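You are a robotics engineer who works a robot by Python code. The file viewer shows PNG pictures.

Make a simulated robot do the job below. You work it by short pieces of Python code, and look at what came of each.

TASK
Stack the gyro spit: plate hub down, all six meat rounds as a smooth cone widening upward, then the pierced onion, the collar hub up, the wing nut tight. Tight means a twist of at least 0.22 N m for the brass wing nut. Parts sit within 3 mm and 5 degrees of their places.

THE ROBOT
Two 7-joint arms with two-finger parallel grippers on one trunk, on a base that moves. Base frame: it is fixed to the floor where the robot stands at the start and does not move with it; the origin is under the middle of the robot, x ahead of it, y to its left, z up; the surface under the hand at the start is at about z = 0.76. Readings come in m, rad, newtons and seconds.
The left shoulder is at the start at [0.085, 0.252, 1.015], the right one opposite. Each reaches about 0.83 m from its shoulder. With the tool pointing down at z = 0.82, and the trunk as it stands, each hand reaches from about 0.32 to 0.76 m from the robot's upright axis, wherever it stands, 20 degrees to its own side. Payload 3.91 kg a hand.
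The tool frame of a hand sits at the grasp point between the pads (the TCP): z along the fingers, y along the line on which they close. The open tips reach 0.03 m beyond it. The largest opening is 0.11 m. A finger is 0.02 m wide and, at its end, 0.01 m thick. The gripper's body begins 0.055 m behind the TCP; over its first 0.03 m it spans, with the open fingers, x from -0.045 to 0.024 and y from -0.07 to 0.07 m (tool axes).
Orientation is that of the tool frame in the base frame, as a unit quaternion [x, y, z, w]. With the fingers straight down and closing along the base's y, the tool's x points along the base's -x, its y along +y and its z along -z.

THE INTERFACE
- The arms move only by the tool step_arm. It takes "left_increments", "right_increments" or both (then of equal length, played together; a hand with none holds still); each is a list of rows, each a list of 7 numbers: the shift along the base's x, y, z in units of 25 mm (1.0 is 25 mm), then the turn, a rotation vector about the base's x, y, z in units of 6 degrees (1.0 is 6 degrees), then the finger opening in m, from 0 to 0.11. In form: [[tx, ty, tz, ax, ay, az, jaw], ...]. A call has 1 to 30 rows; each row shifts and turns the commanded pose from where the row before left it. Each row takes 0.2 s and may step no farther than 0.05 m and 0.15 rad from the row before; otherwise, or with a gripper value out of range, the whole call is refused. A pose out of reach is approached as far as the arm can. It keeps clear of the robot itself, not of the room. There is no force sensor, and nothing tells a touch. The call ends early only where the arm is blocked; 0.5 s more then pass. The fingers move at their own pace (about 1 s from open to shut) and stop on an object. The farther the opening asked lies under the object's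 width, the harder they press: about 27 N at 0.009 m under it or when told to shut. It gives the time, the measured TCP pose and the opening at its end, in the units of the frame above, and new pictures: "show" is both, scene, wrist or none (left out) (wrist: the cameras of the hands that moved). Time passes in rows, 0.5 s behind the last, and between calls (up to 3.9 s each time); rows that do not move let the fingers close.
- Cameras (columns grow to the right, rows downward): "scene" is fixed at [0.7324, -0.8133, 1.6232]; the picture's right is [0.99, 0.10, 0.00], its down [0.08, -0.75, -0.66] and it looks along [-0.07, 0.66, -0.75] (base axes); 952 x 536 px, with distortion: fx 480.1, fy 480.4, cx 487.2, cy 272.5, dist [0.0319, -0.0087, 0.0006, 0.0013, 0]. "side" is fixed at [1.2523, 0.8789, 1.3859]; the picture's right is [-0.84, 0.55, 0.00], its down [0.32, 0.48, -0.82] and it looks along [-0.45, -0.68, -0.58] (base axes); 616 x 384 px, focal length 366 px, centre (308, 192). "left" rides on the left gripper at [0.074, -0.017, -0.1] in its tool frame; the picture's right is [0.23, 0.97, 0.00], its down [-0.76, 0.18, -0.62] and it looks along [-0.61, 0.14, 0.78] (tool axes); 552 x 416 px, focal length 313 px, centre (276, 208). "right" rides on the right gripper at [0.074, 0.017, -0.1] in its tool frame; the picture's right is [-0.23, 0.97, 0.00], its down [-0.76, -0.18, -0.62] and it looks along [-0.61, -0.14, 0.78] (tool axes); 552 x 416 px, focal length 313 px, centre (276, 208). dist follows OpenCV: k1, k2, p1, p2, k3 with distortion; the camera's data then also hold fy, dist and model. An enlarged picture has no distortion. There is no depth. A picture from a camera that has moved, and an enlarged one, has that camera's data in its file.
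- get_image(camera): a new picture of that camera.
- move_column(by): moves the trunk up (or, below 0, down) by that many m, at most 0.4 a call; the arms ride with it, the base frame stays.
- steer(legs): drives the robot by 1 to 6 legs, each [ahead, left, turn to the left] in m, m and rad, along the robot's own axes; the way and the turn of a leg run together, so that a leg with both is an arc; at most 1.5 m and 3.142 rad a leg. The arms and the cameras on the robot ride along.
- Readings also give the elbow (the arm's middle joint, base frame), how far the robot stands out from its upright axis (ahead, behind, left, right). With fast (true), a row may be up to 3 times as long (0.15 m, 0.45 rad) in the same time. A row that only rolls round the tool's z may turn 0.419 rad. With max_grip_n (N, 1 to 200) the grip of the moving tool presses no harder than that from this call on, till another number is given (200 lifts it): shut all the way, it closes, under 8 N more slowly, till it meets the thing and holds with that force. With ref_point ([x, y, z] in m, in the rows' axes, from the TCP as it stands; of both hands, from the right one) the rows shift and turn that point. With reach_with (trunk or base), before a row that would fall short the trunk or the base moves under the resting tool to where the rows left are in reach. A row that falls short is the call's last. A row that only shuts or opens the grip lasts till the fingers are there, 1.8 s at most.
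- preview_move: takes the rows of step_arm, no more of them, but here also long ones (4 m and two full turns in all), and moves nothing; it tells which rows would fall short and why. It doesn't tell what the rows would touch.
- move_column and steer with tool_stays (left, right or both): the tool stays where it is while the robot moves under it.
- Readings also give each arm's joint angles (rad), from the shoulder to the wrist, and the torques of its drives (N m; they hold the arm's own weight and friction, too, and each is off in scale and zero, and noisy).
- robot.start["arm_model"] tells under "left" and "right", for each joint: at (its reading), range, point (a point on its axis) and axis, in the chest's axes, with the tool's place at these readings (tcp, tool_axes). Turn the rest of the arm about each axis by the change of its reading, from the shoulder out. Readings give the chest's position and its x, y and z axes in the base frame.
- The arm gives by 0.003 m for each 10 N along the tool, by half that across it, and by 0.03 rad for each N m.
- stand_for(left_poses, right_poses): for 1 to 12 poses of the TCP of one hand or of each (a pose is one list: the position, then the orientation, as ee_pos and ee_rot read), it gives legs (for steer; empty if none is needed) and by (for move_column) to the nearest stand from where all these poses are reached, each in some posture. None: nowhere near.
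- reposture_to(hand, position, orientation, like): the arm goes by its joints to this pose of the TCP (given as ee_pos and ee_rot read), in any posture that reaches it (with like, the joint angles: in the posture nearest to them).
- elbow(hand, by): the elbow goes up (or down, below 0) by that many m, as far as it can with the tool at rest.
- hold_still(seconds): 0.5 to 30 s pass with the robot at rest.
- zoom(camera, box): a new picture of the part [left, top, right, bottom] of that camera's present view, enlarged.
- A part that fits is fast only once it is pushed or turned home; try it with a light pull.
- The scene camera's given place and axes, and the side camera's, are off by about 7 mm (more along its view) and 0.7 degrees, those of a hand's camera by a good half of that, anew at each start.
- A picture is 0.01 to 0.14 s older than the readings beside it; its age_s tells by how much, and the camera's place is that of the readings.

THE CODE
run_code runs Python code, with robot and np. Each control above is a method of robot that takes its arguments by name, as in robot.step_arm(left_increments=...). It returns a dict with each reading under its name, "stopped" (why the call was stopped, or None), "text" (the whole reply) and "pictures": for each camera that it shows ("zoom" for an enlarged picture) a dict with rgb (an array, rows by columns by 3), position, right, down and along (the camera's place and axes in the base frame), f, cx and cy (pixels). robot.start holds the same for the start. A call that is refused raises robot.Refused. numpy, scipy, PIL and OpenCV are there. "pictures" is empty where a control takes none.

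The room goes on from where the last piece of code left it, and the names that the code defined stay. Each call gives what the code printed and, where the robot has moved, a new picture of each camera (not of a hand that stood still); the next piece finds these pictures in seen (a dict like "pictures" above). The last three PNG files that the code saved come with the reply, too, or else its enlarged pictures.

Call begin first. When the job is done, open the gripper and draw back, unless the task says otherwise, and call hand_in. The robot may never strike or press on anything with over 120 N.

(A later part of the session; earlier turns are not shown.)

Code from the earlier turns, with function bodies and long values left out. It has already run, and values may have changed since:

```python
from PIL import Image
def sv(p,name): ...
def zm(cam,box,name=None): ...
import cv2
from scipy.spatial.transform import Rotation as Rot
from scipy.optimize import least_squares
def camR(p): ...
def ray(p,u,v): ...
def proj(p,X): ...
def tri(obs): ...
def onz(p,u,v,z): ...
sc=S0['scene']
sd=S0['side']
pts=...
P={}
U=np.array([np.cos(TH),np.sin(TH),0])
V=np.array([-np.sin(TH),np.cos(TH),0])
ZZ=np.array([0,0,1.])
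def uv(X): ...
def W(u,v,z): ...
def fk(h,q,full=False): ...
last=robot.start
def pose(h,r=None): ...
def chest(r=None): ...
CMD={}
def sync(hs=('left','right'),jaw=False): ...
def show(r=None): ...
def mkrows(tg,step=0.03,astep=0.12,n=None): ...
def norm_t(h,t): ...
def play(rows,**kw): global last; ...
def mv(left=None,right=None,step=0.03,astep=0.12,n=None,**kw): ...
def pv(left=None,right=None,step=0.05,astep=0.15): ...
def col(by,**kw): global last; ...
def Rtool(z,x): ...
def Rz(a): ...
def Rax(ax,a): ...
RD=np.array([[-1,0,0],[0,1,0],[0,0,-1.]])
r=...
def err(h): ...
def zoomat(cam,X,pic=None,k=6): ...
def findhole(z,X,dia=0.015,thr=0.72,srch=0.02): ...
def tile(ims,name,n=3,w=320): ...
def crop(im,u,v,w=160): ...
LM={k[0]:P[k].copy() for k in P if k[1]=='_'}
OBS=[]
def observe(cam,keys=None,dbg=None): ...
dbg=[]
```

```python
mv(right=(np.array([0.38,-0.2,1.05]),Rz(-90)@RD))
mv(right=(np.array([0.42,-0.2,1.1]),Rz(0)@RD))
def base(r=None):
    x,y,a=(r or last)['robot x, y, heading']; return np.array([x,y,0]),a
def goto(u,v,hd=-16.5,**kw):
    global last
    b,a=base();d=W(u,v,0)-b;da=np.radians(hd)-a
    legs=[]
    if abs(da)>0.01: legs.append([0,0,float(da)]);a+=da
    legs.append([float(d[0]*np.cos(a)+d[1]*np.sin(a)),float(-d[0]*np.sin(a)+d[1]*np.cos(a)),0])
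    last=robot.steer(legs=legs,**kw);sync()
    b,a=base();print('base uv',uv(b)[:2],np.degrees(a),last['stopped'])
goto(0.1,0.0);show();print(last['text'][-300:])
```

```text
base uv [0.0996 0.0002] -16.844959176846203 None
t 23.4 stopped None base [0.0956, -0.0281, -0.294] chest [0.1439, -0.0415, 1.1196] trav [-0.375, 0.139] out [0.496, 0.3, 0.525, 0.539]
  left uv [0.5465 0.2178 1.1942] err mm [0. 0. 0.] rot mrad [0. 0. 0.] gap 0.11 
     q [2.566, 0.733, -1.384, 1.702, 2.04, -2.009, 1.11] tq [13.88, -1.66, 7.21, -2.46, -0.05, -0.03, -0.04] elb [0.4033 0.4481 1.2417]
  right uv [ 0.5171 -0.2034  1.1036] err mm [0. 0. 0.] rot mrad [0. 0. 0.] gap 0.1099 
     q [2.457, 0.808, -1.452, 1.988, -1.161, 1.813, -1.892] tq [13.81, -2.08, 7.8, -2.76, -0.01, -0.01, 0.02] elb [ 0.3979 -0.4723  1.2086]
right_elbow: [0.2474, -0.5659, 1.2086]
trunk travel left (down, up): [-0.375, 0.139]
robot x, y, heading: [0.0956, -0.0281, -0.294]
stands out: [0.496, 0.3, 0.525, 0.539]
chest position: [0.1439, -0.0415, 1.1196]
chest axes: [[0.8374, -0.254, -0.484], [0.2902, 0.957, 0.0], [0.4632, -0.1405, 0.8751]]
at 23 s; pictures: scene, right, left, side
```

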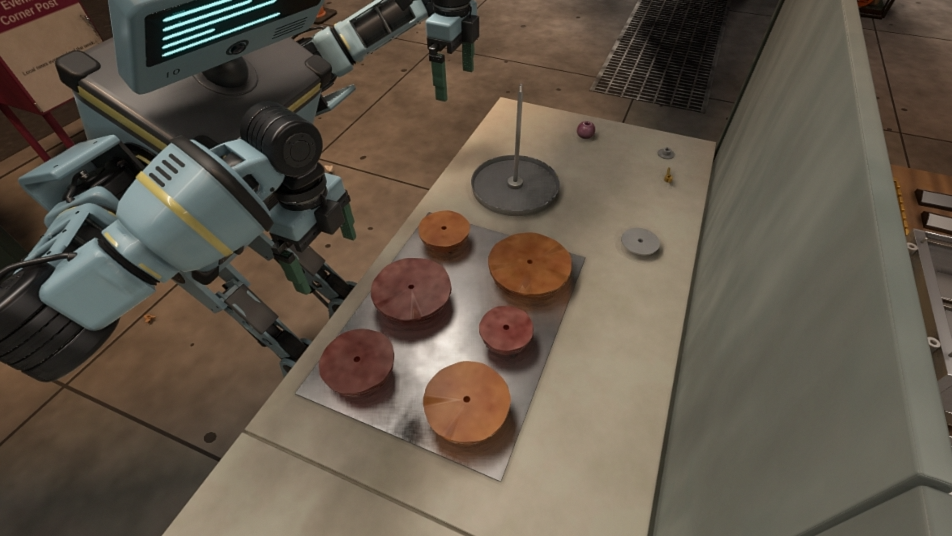

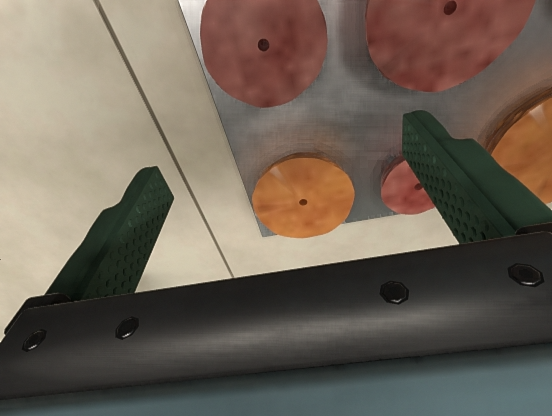

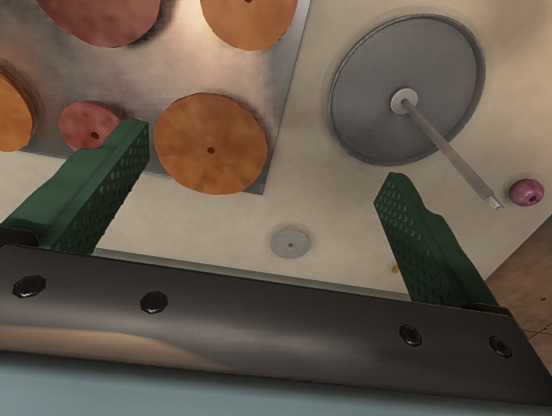

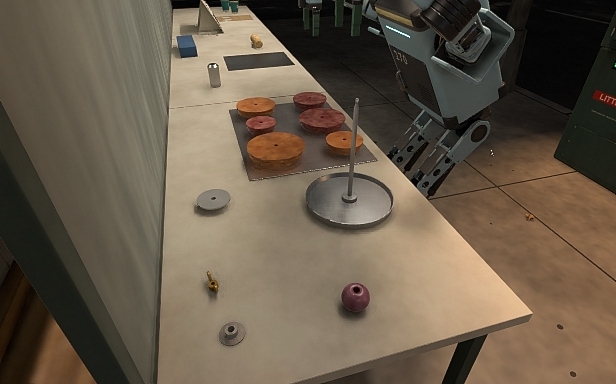

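```python
RT=Rz(-16.5)@RD
def armpts(h,q=None,r=None):
    c,Rc=chest(r);q=(r or last)[h+'_joint angles'] if q is None else q
    tcp,Rt,pts,axs=fk(h,q,True)
    return c+Rc@tcp,Rc@Rt,c+pts@Rc.T
dbg=[]
observe('left',dbg=dbg);observe('right',dbg=dbg)
def Rh(yaw,tilt,roll=0):  # yaw in table frame of the look direction; tilt of the fingers from straight down toward it
    return Rz(-16.5+yaw)@Rax([0,1,0],-tilt)@Rax([1,0,0],roll)@RD
seq=[((W(0.45,0.15,1.12),Rh(0,0)),(W(0.45,-0.18,1.05),Rh(0,0))),
     ((W(0.55,0.17,1.12),Rh(-45,0)),(W(0.55,-0.25,1.0),Rh(35,0))),
     ((W(0.60,0.17,1.10),Rh(-80,10)),(W(0.62,-0.28,0.98),Rh(70,15)))]
for l,r in seq:
    t=pv(left=l,right=r)['text'];print(t)
    if 'every row' not in t: break
    mv(left=l,right=r);show();observe('left',dbg=dbg);observe('right',dbg=dbg)
tile(dbg,'a.png',8,120)
```

```text
left [('B', np.float64(3.2), np.float64(13.2)), ('D', np.float64(5.5), np.float64(14.9)), ('plate', np.float64(4.4), np.float64(12.3))]
right [('C', np.float64(4.4), np.float64(16.6)), ('F', np.float64(6.3), np.float64(12.7))]
every row is in reach
t 24.8 stopped None base [0.0958, -0.0282, -0.294] chest [0.1431, -0.0435, 1.1194] trav [-0.375, 0.139] out [0.402, 0.3, 0.515, 0.545]
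  left uv [0.4497 0.1495 1.1197] err mm [-0.5 -0.4 -0.3] rot mrad [ 2.  -0.3 -5.2] gap 0.11 
     q [2.58, 0.717, -1.443, 2.143, 2.145, -1.735, 1.499] tq [11.52, -1.4, 6.64, -3.91, -0.05, 0.05, -0.1] elb [0.4056 0.4473 1.2415]
  right uv [ 0.4519 -0.1804  1.0494] err mm [ 1.8 -0.9 -0.6] rot mrad [-2.6 -3.7  1.1] gap 0.1099 
     q [2.417, 0.836, -1.475, 2.286, -1.173, 1.679, -1.663] tq [11.77, -1.43, 7.12, -3.3, 0.1, -0.01, -0.04] elb [ 0.395  -0.4784  1.1965]
left [('A', np.float64(1.6), np.float64(12.7)), ('B', np.float64(3.4), np.float64(12.8)), ('C', np.float64(2.1), np.float64(14.9)), ('D', np.float64(4.5), np.float64(13.6)), ('F', np.float64(6.0), np.float64(15.5))]
right [('D', np.float64(6.0), np.float64(13.2)), ('E', np.float64(6.3), np.float64(13.3)), ('F', np.float64(6.9), np.float64(12.7))]
every row is in reach
t 26.7 stopped None base [0.0958, -0.0282, -0.294] chest [0.1437, -0.041, 1.1206] trav [-0.375, 0.139] out [0.509, 0.299, 0.506, 0.57]
  left uv [0.5523 0.1705 1.1199] err mm [ 2.4 -0.2 -0.1] rot mrad [ 3.4 -2.  -1.6] gap 0.11 
     q [2.464, 0.681, -1.456, 1.827, 1.963, -1.834, 0.438] tq [15.15, -0.36, 7.83, -2.2, -0.11, 0.0, 0.01] elb [0.425  0.4345 1.2214]
  right uv [ 0.5492 -0.2497  1.0001] err mm [-0.6  0.5  0.1] rot mrad [ 0.3 -2.   0.5] gap 0.1099 
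     q [2.213, 0.942, -1.496, 2.021, -1.415, 1.702, -2.667] tq [14.66, -1.6, 8.41, -0.96, -0.07, 0.02, 0.04] elb [ 0.3823 -0.5041  1.1431]
left [('A', np.float64(3.0), np.float64(15.1)), ('B', np.float64(4.3), np.float64(13.0)), ('C', np.float64(4.1), np.float64(14.4)), ('D', np.float64(5.5), np.float64(12.8)), ('E', np.float64(6.4), np.float64(15.1)), ('F', np.float64(6.4), np.float64(13.1)), ('plate', np.float64(5.7), np.float64(15.1))]
right [('C', np.float64(4.7), np.float64(15.6)), ('E', np.float64(5.3), np.float64(14.6)), ('F', np.float64(6.1), np.float64(12.8))]
right hand would fall short: row 3, 4, 5 (row 3: joint 7 at its end (1 is at the shoulder); short by 0.017 m and 0.14 rad; another posture of the arm reaches the last pose; with reach_with the robot looks for a place from which the rows are in reach)
at 27 s; pictures: scene, right, left, side, a.png
```

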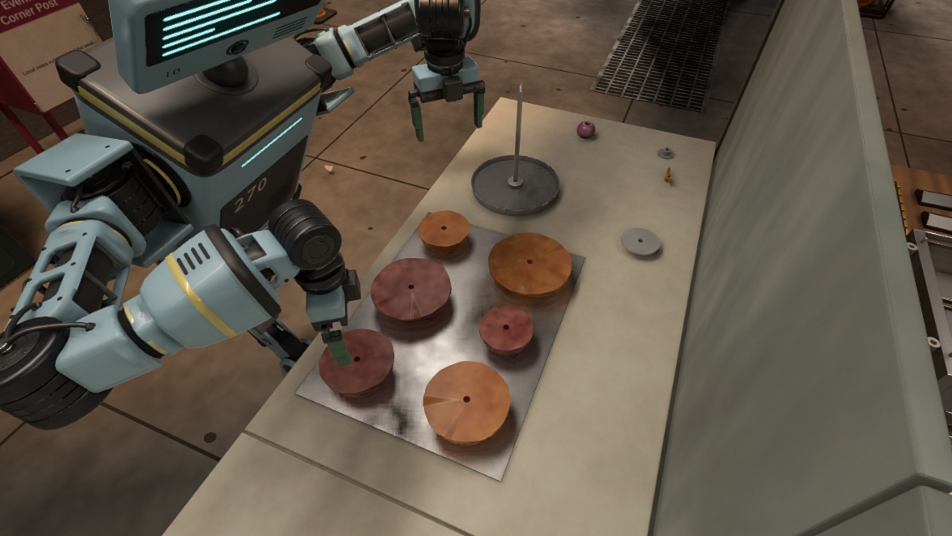

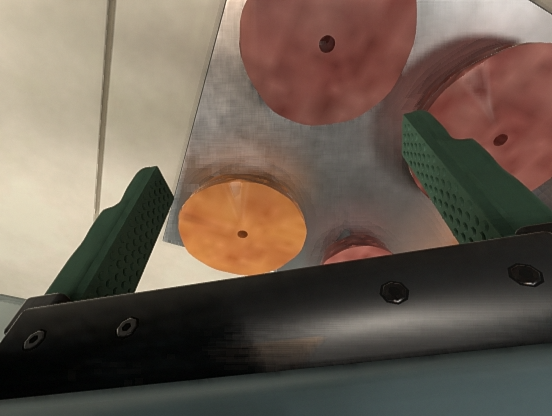

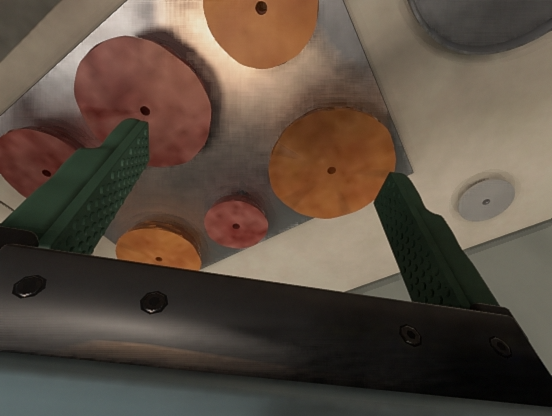

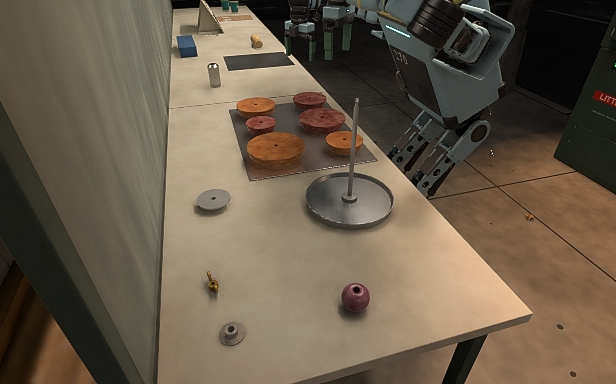

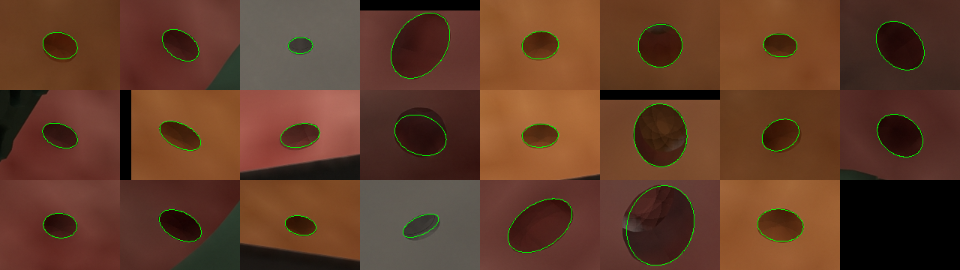

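```python
from scipy.ndimage import map_coordinates
from scipy.optimize import minimize
def circ(X,r,n=48,nrm=None):
    t=np.linspace(0,2*np.pi,n,endpoint=False)
    if nrm is None: a,b=np.array([1.,0,0]),np.array([0,1.,0])
    else:
        a=np.cross([0,1.,0],nrm);a/=np.linalg.norm(a);b=np.cross(nrm,a)
    return X+r*(np.outer(np.cos(t),a)+np.outer(np.sin(t),b))
def fithole(z,X,r=0.00625,srch=0.012,sign=1):
    im=np.log(cv2.GaussianBlur(z['rgb'].astype(np.float32),(0,0),1.2).sum(2)+20)
    c=proj(z,X);E=proj(z,circ(X,r))-c
    T=np.roll(E,-1,0)-np.roll(E,1,0);N=np.c_[T[:,1],-T[:,0]];N/=np.linalg.norm(N,axis=1)[:,None];N*=np.sign((N*E).sum(1))[:,None]
    s=z['f']/((X-z['position'])@z['along'])
    def sc_(d,k=1.,w=1.5,full=False):
        p=c+np.atleast_2d(d)[:,None,:]+k*E
        a=p+w*N;b=p-w*N
        g=sign*(map_coordinates(im,[a[...,1]-.5,a[...,0]-.5],order=1,mode='nearest')-map_coordinates(im,[b[...,1]-.5,b[...,0]-.5],order=1,mode='nearest'))
        return g if full else np.tanh(g/0.4).mean(1)
    g=np.arange(-srch*s,srch*s,1.5);D=np.array(np.meshgrid(g,g)).reshape(2,-1).T
    d=D[np.argmax(sc_(D,1,2.5))]
    o=minimize(lambda x:-sc_(x[:2],x[2])[0],[*d,1],method='Nelder-Mead',options=dict(initial_simplex=np.array([*d,1])+np.vstack([np.zeros(3),np.diag([1,1,.04])]),xatol=0.01,fatol=1e-5))
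    gg=sc_(o.x[:2],o.x[2],2,True)[0]
    return dict(uv=c+o.x[:2],k=o.x[2],score=-o.fun,frac=(gg>0.05).mean(),pts=c+o.x[:2]+o.x[2]*E,off=np.linalg.norm(o.x[:2])/s)
def drawpts(im,pts,colr=(0,255,0)):
    im=im.copy()
    for p in np.atleast_2d(pts):
        x,y=int(p[0]),int(p[1])
        if 0<=x<im.shape[1] and 0<=y<im.shape[0]: im[y,x]=colr
    return im
def observe(cam,keys=None,dbg=None):
    pic=robot.get_image(camera=cam)['pictures'][cam];got=[]
    for k in keys or LM:
        z=zoomat(cam,LM[k],pic)
        if z is None: continue
        b=fithole(z,LM[k])
        if b['frac']<0.9 or not 0.85<b['k']<1.15: continue
        OBS.append(dict(cam=cam,k=k,pic={a:c for a,c in z.items() if a!='rgb'},uv=b['uv'],tool=pose(cam) if cam in CMD else None));got.append('%s %.1f k%.2f'%(k,b['off']*1000,b['k']))
        if dbg is not None: dbg.append(crop(drawpts(z['rgb'],b['pts']),*b['uv'],120))
    print(cam,got)
OBS_old=OBS;OBS=[];dbg=[]
for c in ('scene','side','left','right'): observe(c,dbg=dbg)
seq=[((W(0.60,0.17,1.10),Rh(-80,10)),(W(0.55,-0.12,1.02),Rh(-20,0))),
     ((W(0.70,0.15,1.08),Rh(-130,0)),(W(0.66,-0.22,1.0),Rh(-70,-40))),
     ((W(0.60,0.10,1.05),Rh(-170,-35)),(W(0.62,-0.2,0.95),Rh(-100,-55))),
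     ((W(0.50,0.10,1.0),Rh(-170,-55)),(W(0.55,-0.2,0.98),Rh(-150,-50))),
     ((W(0.50,0.14,1.0),Rh(-100,0)),(W(0.68,-0.16,1.0),Rh(-180,-15))),
     ((W(0.45,0.12,1.02),Rh(-20,0)),(W(0.58,-0.12,0.98),Rh(-100,0))),
     ((W(0.42,0.14,1.1),Rh(0,0)),(W(0.42,-0.14,1.05),Rh(0,0)))]
for l,r in seq:
    t=pv(left=l,right=r)['text']
    if 'every row' not in t: print(t);break
    mv(left=l,right=r);print(last['left_joint angles'],last['right_joint angles'],uv(np.array(last['left_elbow'])));observe('left',dbg=dbg);observe('right',dbg=dbg)
tile(dbg,'a.png',10,120)
```

```text
scene ['A 0.2 k0.99', 'B 0.4 k1.02', 'C 1.4 k1.01', 'D 1.3 k1.01', 'E 1.9 k1.02', 'F 1.5 k1.01', 'plate 1.6 k1.00']
side ['A 1.4 k0.95', 'B 0.1 k0.94', 'C 1.0 k0.92', 'D 0.3 k0.96', 'E 1.8 k0.86', 'F 1.1 k0.90', 'plate 0.1 k0.99']
left ['A 2.9 k1.03', 'B 4.3 k1.03', 'C 4.2 k1.02', 'D 5.6 k1.02', 'E 6.4 k1.01', 'F 6.4 k1.00', 'plate 5.4 k1.03']
right ['C 4.4 k1.04', 'E 5.2 k1.04', 'F 5.8 k1.04']
[2.316, 0.705, -1.368, 1.717, 1.873, -1.73, -0.309] [2.311, 0.574, -1.553, 1.902, -1.333, 1.644, -1.457] [0.4335 0.4433 1.1808]
left ['B 5.6 k1.04', 'C 5.2 k1.03', 'D 6.2 k1.03', 'E 6.5 k1.00', 'F 6.7 k1.00']
right ['E 7.0 k1.04', 'F 6.1 k1.03']
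[2.271, 0.387, -1.419, 1.189, 1.663, -1.848, -1.431] [2.046, 0.759, -1.433, 1.3, -0.932, 1.543, -1.358] [0.4824 0.3464 1.1806]
left ['A 4.1 k1.03', 'B 6.1 k1.04', 'C 5.6 k1.01', 'D 6.8 k1.04']
right ['D 4.0 k1.03', 'F 2.8 k1.03']
[2.354, 0.517, -1.555, 2.073, 1.251, -1.681, -1.436] [1.881, 1.08, -1.463, 1.812, -0.927, 0.845, -0.981] [0.4641 0.3874 1.1924]
left ['A 2.6 k1.01', 'B 4.6 k1.03', 'C 4.4 k1.02', 'D 5.9 k1.03', 'F 6.2 k1.03']
right ['C 4.4 k1.03', 'D 3.3 k1.03']
left hand would fall short: row 6 (row 6: joint 4 at its end (1 is at the shoulder); short by 0.006 m and 0.017 rad; the last pose is in reach with the trunk moved by 0.05 m; with reach_with the robot looks for a place from which the rows are in reach)
at 35 s; pictures: scene, right, left, side, a.png
```

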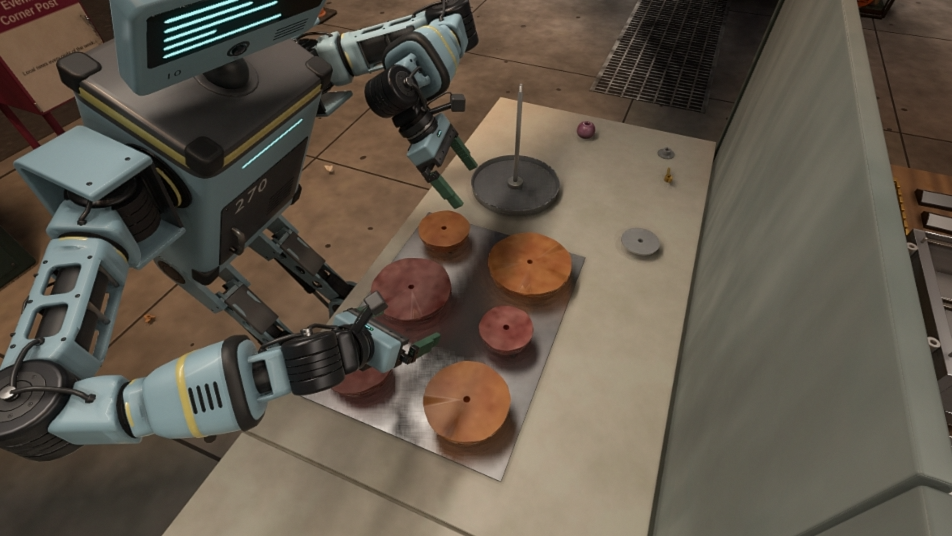

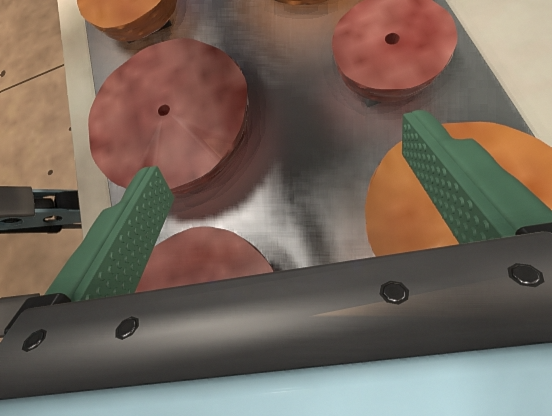

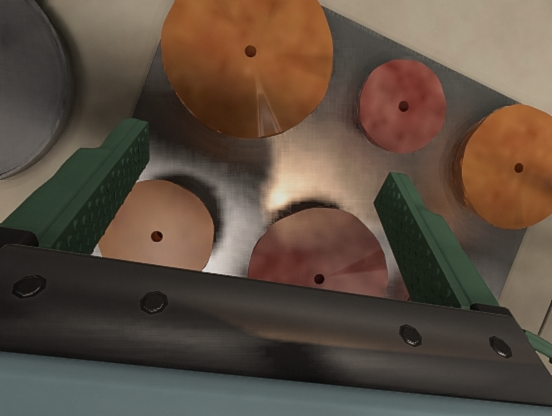

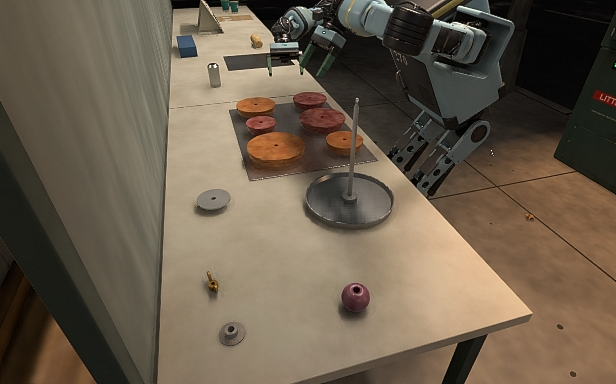

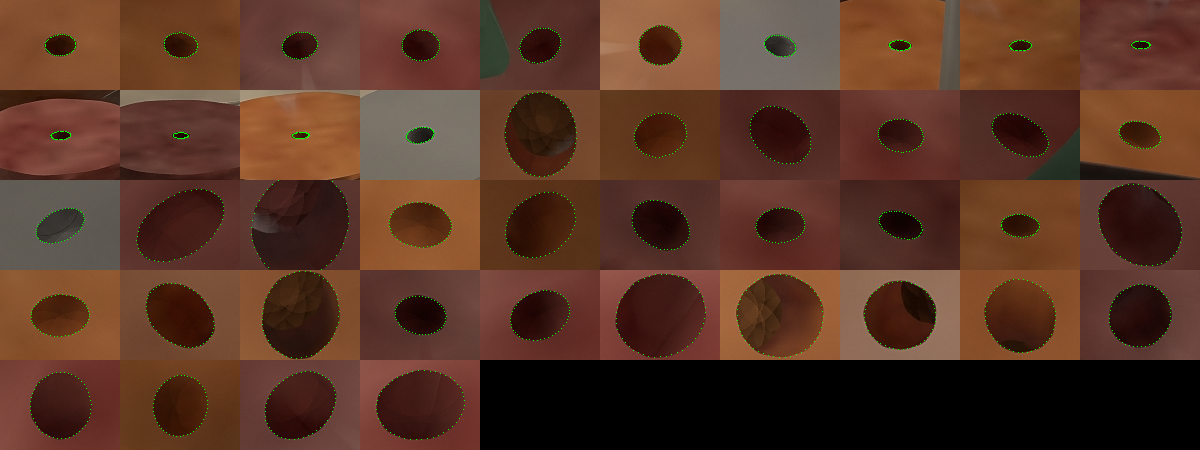

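```python
dbg=[]
seq=[((W(0.62,0.14,1.05),Rh(-150,-35)),(W(0.62,-0.2,1.0),Rh(-150,-45))),
     ((W(0.52,0.16,1.05),Rh(-100,0)),(W(0.68,-0.16,1.02),Rh(-180,-15))),
     ((W(0.47,0.16,1.04),Rh(-30,0)),(W(0.60,-0.12,1.02),Rh(-100,-15))),
     ((W(0.47,0.2,1.14),Rh(10,0)),(W(0.44,-0.10,1.05),Rh(0,0)))]
for l,r in seq:
    t=pv(left=l,right=r)['text']
    if 'every row' not in t: print(t);break
    mv(left=l,right=r);print(last['left_joint angles'],last['right_joint angles'],uv(np.array(last['left_elbow'])));observe('left',dbg=dbg);observe('right',dbg=dbg)
tz={c:zoomat(c,P['tip']) for c in ('scene','side','left')}
ims=[]
for c,z in tz.items():
    if z is None: print(c,'none');continue
    u,v=proj(z,P['tip']);print(c,u,v,z['f']);ims.append(cv2.resize(crop(z['rgb'],u,v+20,160),None,fx=3,fy=3,interpolation=cv2.INTER_CUBIC))
tile(ims,'a.png',3,480)
```

```text
[2.41, 0.513, -1.663, 1.972, 1.299, -1.754, -1.218] [2.227, 1.073, -1.672, 2.218, -2.03, 0.937, 0.799] [0.4566 0.3845 1.2088]
left ['A 2.5 k1.01', 'B 3.9 k1.03', 'D 6.0 k1.03', 'F 7.1 k1.02']
right ['B 2.9 k1.03', 'D 1.6 k1.03', 'F 0.6 k1.02']
[2.384, 0.731, -1.525, 2.046, 1.894, -1.688, -0.4] [2.328, 0.571, -1.651, 1.625, -1.583, 1.482, 1.047] [0.4249 0.448  1.1954]
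left ['A 5.6 k1.04', 'B 7.2 k1.05', 'C 6.3 k1.03', 'F 7.8 k1.02']
right ['C 5.0 k1.03', 'D 4.3 k1.04', 'E 4.3 k1.02', 'F 2.7 k1.04']
[2.529, 0.77, -1.658, 2.229, 1.965, -1.56, 0.927] [2.224, 0.656, -1.485, 1.796, -1.353, 1.457, -0.248] [0.4063 0.4622 1.2236]
left ['A 4.8 k1.03', 'B 6.7 k1.03']
right ['C 4.4 k1.03', 'E 5.0 k1.02']
[2.751, 0.85, -1.621, 2.075, 2.185, -1.747, 1.449] [2.297, 0.545, -1.34, 2.203, -1.206, 1.728, -1.44] [0.3626 0.4794 1.2576]
left ['A 2.5 k1.03', 'B 4.6 k1.02', 'C 4.6 k1.02']
right ['C 5.4 k1.04', 'E 7.2 k1.03', 'F 6.9 k1.02']
scene 475.2112931362456 268.24266206695575 2904.2
side 308.93286803010454 194.24508180559167 2198.9
left 278.4531831406433 209.95880317011176 1878.7
at 46 s; pictures: scene, right, left, side, a.png
```

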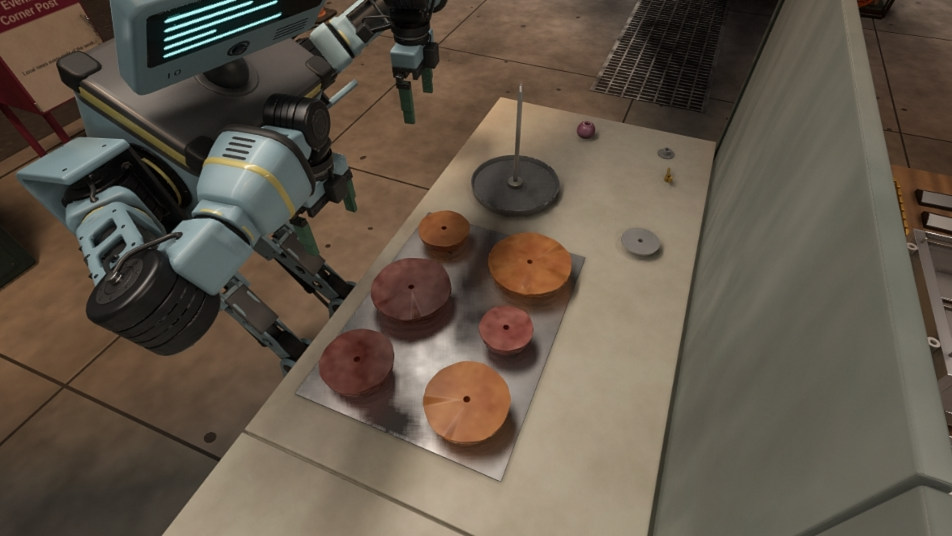

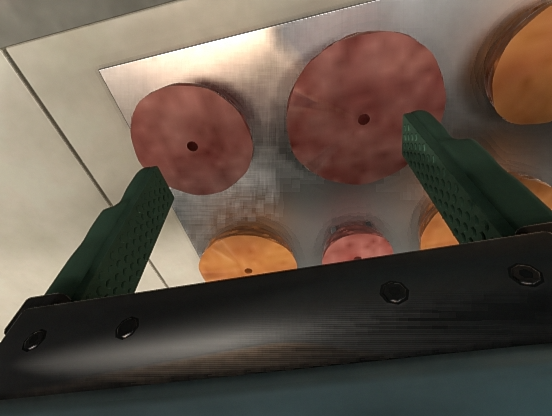

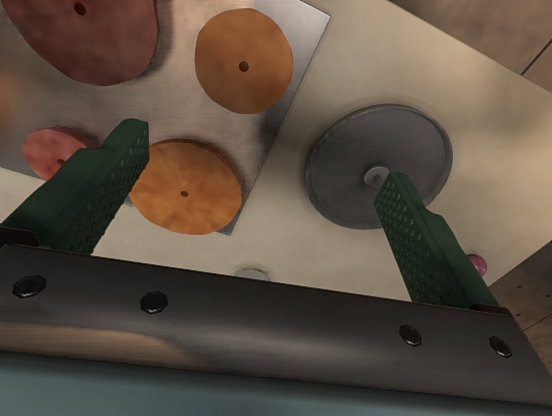

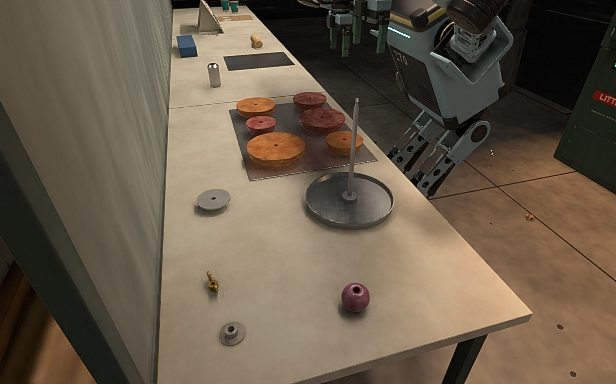

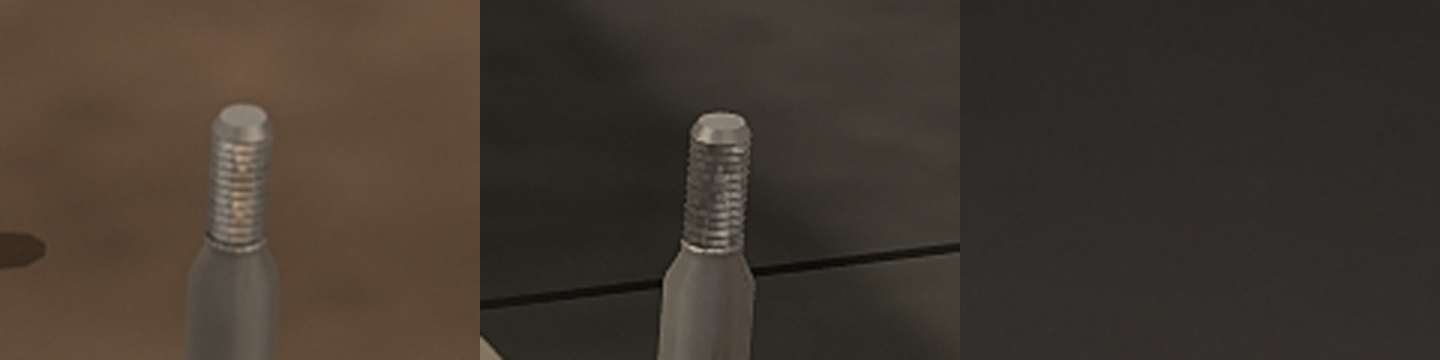

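```python
def meta(z): return {a:c for a,c in z.items() if a!='rgb'}
LM['tip']=P['tip'].copy()
OBS.append(dict(cam='scene',k='tip',pic=meta(tz['scene']),uv=np.array([476.2,266.5]),tool=None))
OBS.append(dict(cam='side',k='tip',pic=meta(tz['side']),uv=np.array([308.3,194.3]),tool=None))
CAMS=['scene','side','left','right']
COR={c:np.zeros(6) for c in CAMS}
def fix(pic,cam,cor=None):
    c=COR[cam] if cor is None else cor
    R=camR(pic);u_,_,vt=np.linalg.svd(R);R=u_@vt
    R2=R@Rot.from_rotvec(c[3:]).as_matrix();q=dict(pic)
    q['position']=np.array(pic['position'])+R@c[:3];q['right'],q['down'],q['along']=R2.T
    return q
def BA():
    keys=list(LM)
    def un(x): return {c:x[6*i:6*i+6] for i,c in enumerate(CAMS)},{k:x[24+3*i:27+3*i] for i,k in enumerate(keys)}
    def res(x,raw=False):
        co,lm=un(x);r=[]
        for o in OBS:
            p=fix(o['pic'],o['cam'],co[o['cam']]);dep=(lm[o['k']]-p['position'])@p['along']
            e=(proj(p,lm[o['k']])-o['uv'])/p['f']*dep*1000
            r+=list(e if raw else e/(0.6 if o['tool'] is not None else 0.25))
        if raw: return np.array(r).reshape(-1,2)
        for c in CAMS:
            s=1 if c in('scene','side') else 0.6
            r+=list(co[c][:3]/(0.005*s))+list(co[c][3:]/(0.008*s))
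        zs=np.array([lm[k][2] for k in 'ABCDEF']);r+=list((zs-zs.mean())/0.0004)
        return np.array(r)
    x0=np.r_[np.concatenate([COR[c] for c in CAMS]),np.concatenate([LM[k] for k in keys])]
    s=least_squares(res,x0,loss='soft_l1',x_scale=0.001);co,lm=un(s.x);r=res(s.x,True)
    sd_=np.sqrt(np.diag(np.linalg.inv(s.jac.T@s.jac)));cs,ls=un(sd_)
    for c in CAMS: print(c,co[c]*1000,'sd',np.round(cs[c]*1000,1),'rms',np.sqrt(np.mean(r[[o['cam']==c for o in OBS]]**2)))
    for k in keys: print(k,uv(lm[k]),np.round(ls[k]*1000,1))
    return co,lm,r
co,lm,r=BA()
for o,e in zip(OBS,r): print(o['cam'][0:2],o['k'],np.round(e,1),end='; ')
```

```text
scene [-2.8696 -0.3169 -0.7809 -3.9126  4.2147 -0.3164] sd [1.8 2.3 1.3 2.1 1.6 1.2] rms 0.048003207387191146
side [ 3.1046  3.0645 -2.9874 -5.4785 -3.1763  1.3937] sd [1.8 1.5 1.6 1.1 1.4 1.3] rms 0.044926499109391956
left [ 1.3027 -1.8616  2.3234 -0.5915 -3.1142  5.2783] sd [0.7 0.9 0.6 1.8 1.3 1. ] rms 0.6153804115138984
right [-0.4345 -0.4342  4.956  -1.9364  1.6199 -4.7657] sd [1.  0.9 0.8 2.4 2.3 1.7] rms 0.5559317416176653
A [0.5153 0.177  0.812 ] [0.3 0.3 0.5]
B [0.7449 0.1505 0.8121] [0.3 0.3 0.5]
C [ 0.5289 -0.018   0.812 ] [0.2 0.2 0.5]
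D [ 0.7587 -0.0394  0.8121] [0.3 0.3 0.5]
E [ 0.5176 -0.2177  0.8118] [0.3 0.3 0.5]
F [ 0.7476 -0.2141  0.8119] [0.3 0.3 0.5]
plate [0.9675 0.3466 0.7824] [0.6 0.5 0.8]
tip [0.6037 0.4459 1.0653] [0.7 0.8 0.8]
sc A [-0. -0.]; sc B [-0. -0.]; sc C [-0.1  0.1]; sc D [-0.  -0.1]; sc E [ 0.1 -0. ]; sc F [ 0. -0.]; sc plate [0.1 0. ]; si A [-0.   0.1]; si B [-0.   0.1]; si C [ 0. -0.]; si D [-0.1 -0. ]; si E [ 0.1 -0. ]; si F [-0.  0.]; si plate [ 0. -0.]; le A [-0.  -0.8]; le B [ 0.1 -0.5]; le C [-0.3 -0.6]; le D [ 0.  -0.2]; le E [-0.6 -0.4]; le F [-0.1  0. ]; le plate [-0.  -0.3]; ri C [0.4 0.7]; ri E [0.7 0.7]; ri F [1.  0.2]; le B [ 1.3 -0.9]; le C [ 0.6 -0.1]; le D [ 1.4 -0.3]; le E [0.5 0.6]; le F [1.4 0.2]; ri E [-0.5 -0.1]; ri F [-0.1  0.1]; le A [ 0.2 -0.3]; le B [0.2 0.2]; le C [-0.2 -0.2]; le D [-0.3 -0.1]; ri D [-1.4  0.3]; ri F [-1.5 -0. ]; le A [ 0.5 -0.4]; le B [ 0.  -0.8]; le C [ 0.6 -0.9]; le D [ 0.  -1.2]; le F [-0.4 -1.7]; ri C [-0.6  0. ]; ri D [-0.1 -0.3]; le A [-0.6  1.3]; le B [-0.2  0.6]; le D [0.1 0.6]; le F [0.1 0.5]; ri B [-0.   0.5]; ri D [-0.   0.3]; ri F [0.2 0.5]; le A [0.  0.3]; le B [-0.5  0.6]; le C [-0.5  0.3]; le F [-0.9  0.1]; ri C [ 0.7 -0.8]; ri D [ 0.5 -0.5]; ri E [ 0.4 -0.7]; ri F [ 0.2 -0.5]; le A [-0.5  0.5]; le B [-0.9  1.1]; ri C [-0.4 -1.1]; ri E [-0.2 -0.5]; le A [0.4 0.6]; le B [0.1 1.1]; le C [0.1 0.3]; ri C [-0.2  0. ]; ri E [-0.3  0.1]; ri F [0.2 0.4]; sc tip [0. 0.]; si tip [ 0. -0.];
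at 46 s; pictures: none, as the robot has not moved
```

```python
COR.update(co);LM.update(lm)
def getp(cam): return fix(robot.get_image(camera=cam)['pictures'][cam],cam)
def zbox(cam,box): return fix(robot.zoom(camera=cam,box=[int(b) for b in box])['pictures']['zoom'],cam)
def zat(cam,X,k=6):
    z=zoomat(cam,X,getp(cam),k); return None if z is None else fix(z,cam)
scf=fix(sc,'scene');sdf=fix(sd,'side')
for k,(a,b) in pts.items():
    if k in('base','onion','collar','nut','tcorner','traycorner'):
        P[k],e=tri([(scf,*a),(sdf,*b)]); print(k,uv(P[k]),e)
def polar(z,X,rmax,rmin=0.03,dr=0.00025,n=360):
    t=np.radians(np.arange(n)*360/n);r=np.arange(rmin,rmax,dr)
    Q=X+r[None,:,None]*(np.cos(t)[:,None,None]*U+np.sin(t)[:,None,None]*V)
    p=proj(z,Q.reshape(-1,3)).reshape(n,len(r),2).astype(np.float32)-0.5
    return cv2.remap(z['rgb'],p[...,0],p[...,1],cv2.INTER_LINEAR),r
def topview(z,X,half=0.11,n=440):
    g=np.linspace(-half,half,n);Q=X+(-g)[:,None,None]*U+(-g)[None,:,None]*V
    p=proj(z,Q.reshape(-1,3)).reshape(n,n,2).astype(np.float32)-0.5
    return cv2.remap(z['rgb'],p[...,0],p[...,1],cv2.INTER_LINEAR)
R0=dict(D=.055,A=.0625,E=.071,F=.078,C=.086,B=.094)
ims=[];RZ={}
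for k in 'DAEFCB':
    z=zat('scene',LM[k],5);RZ[k]=z
    im,r=polar(z,LM[k],R0[k]+0.012,R0[k]-0.012)
    im=np.ascontiguousarray(im.transpose(1,0,2)[::-1]);im=cv2.resize(im,None,fx=2,fy=2)
    im[95,::4]=(0,255,0);im[95-40,::8]=(0,255,255);im[95+40,::8]=(0,255,255)
    ims.append(im)
Image.fromarray(np.vstack([np.hstack(ims[i:i+2]) for i in (0,2,4)])).save('a.png')
def overlay(z,circs,name=None,f=1):
    im=z['rgb'] if f==1 else cv2.resize(z['rgb'],None,fx=f,fy=f,interpolation=cv2.INTER_CUBIC)
    for X,r in circs: im=drawpts(im,proj(z,circ(X,r,200))*f)
    if name: Image.fromarray(im).save(name)
    return im
z=zat('side',LM['A']-ZZ*0.02);overlay(z,[(LM['A'],.0625),(LM['A']-ZZ*0.033,.0545)],'b.png',2)
z=zat('side',P['base'],4);B0=LM['tip'].copy();B0[2]=0.783;overlay(z,[(B0,.02)],'c.png',2)
```

```text
base [0.6042 0.4486 0.7815] [0.4, 0.4]
onion [0.7198 0.7705 0.804 ] [1.1, 1.1]
collar [0.9703 0.7664 0.7741] [0.5, 0.5]
nut [0.9946 0.6418 0.7706] [0.1, 0.1]
tcorner [0.3909 0.8962 0.7571] [0.1, 0.1]
traycorner [0.8542 0.2598 0.7647] [0.9, 0.9]
Traceback (most recent call last):
  File "code15", line 28, in <module>
    Image.fromarray(np.vstack([np.hstack(ims[i:i+2]) for i in (0,2,4)])).save('a.png')
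                               ~~~~~~~~~^^^^^^^^^^^^
ValueError: all the input array dimensions except for the concatenation axis must match exactly, but along dimension 0, the array at index 0 has size 194 and the array at index 1 has size 192
at 46 s; pictures: 240_zoom.png, 242_zoom.png, 244_zoom.png
```

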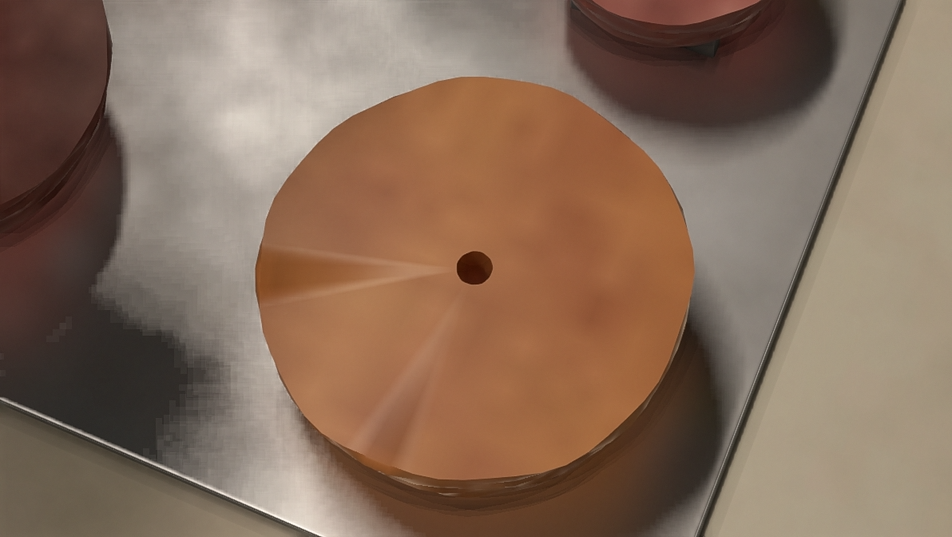

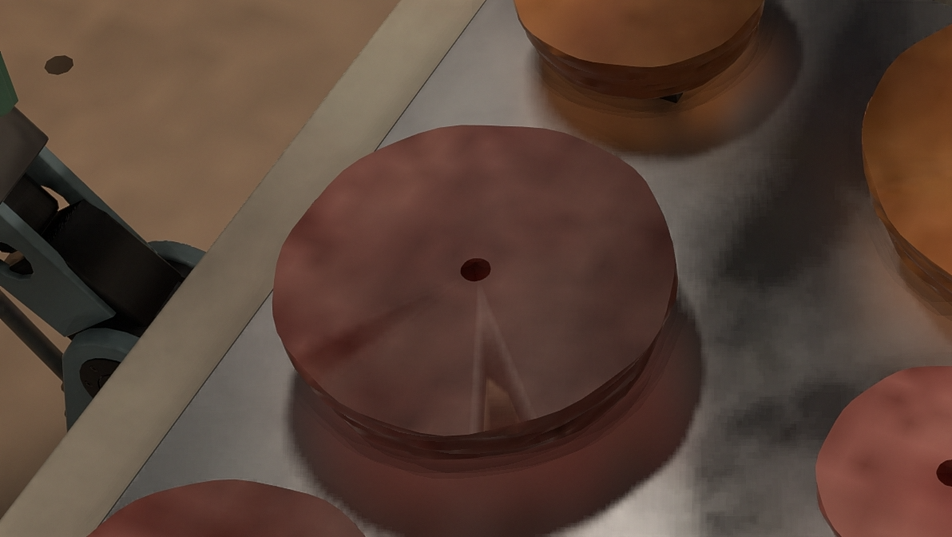

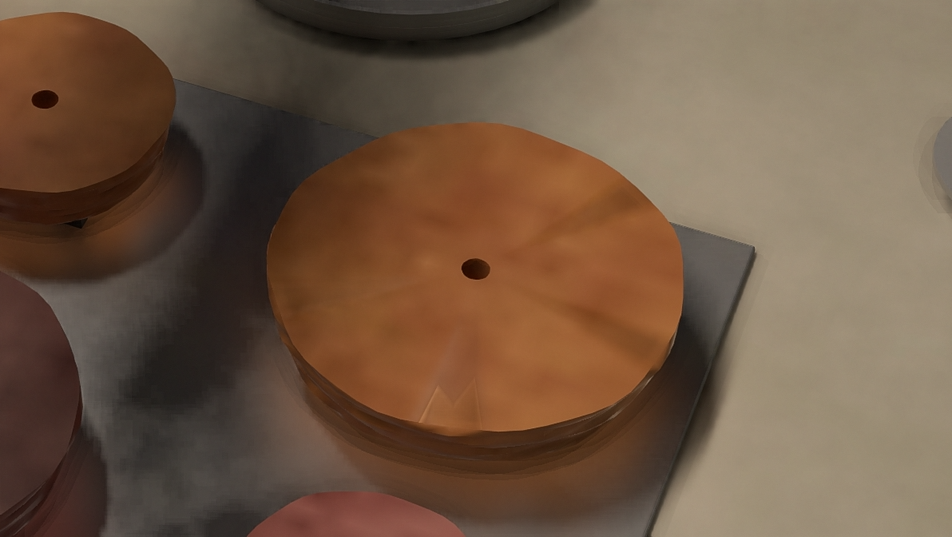

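```python
ims=[i[-192:] for i in ims]
Image.fromarray(np.vstack([np.hstack(ims[i:i+2]) for i in (0,2,4)])).save('a.png')
def overlay(z,circs,name=None,f=1):
    im=z['rgb'] if f==1 else cv2.resize(z['rgb'],None,fx=f,fy=f,interpolation=cv2.INTER_CUBIC)
    for X,r in circs: im=drawpts(im,proj(z,circ(X,r,300))*f)
    if name: Image.fromarray(im).save(name)
    return im
z=zat('side',LM['A']-ZZ*0.02);overlay(z,[(LM['A'],.0625),(LM['A']-ZZ*0.033,.0545)],'b.png',2)
z=zat('side',P['base'],3.5);B0=LM['tip'].copy();B0[2]=0.783;overlay(z,[(B0,.018),(B0-ZZ*0.012,.018),(B0-ZZ*0.004,.113)],'c.png',2)
```

```text
at 46 s; pictures: a.png, b.png, c.png
```

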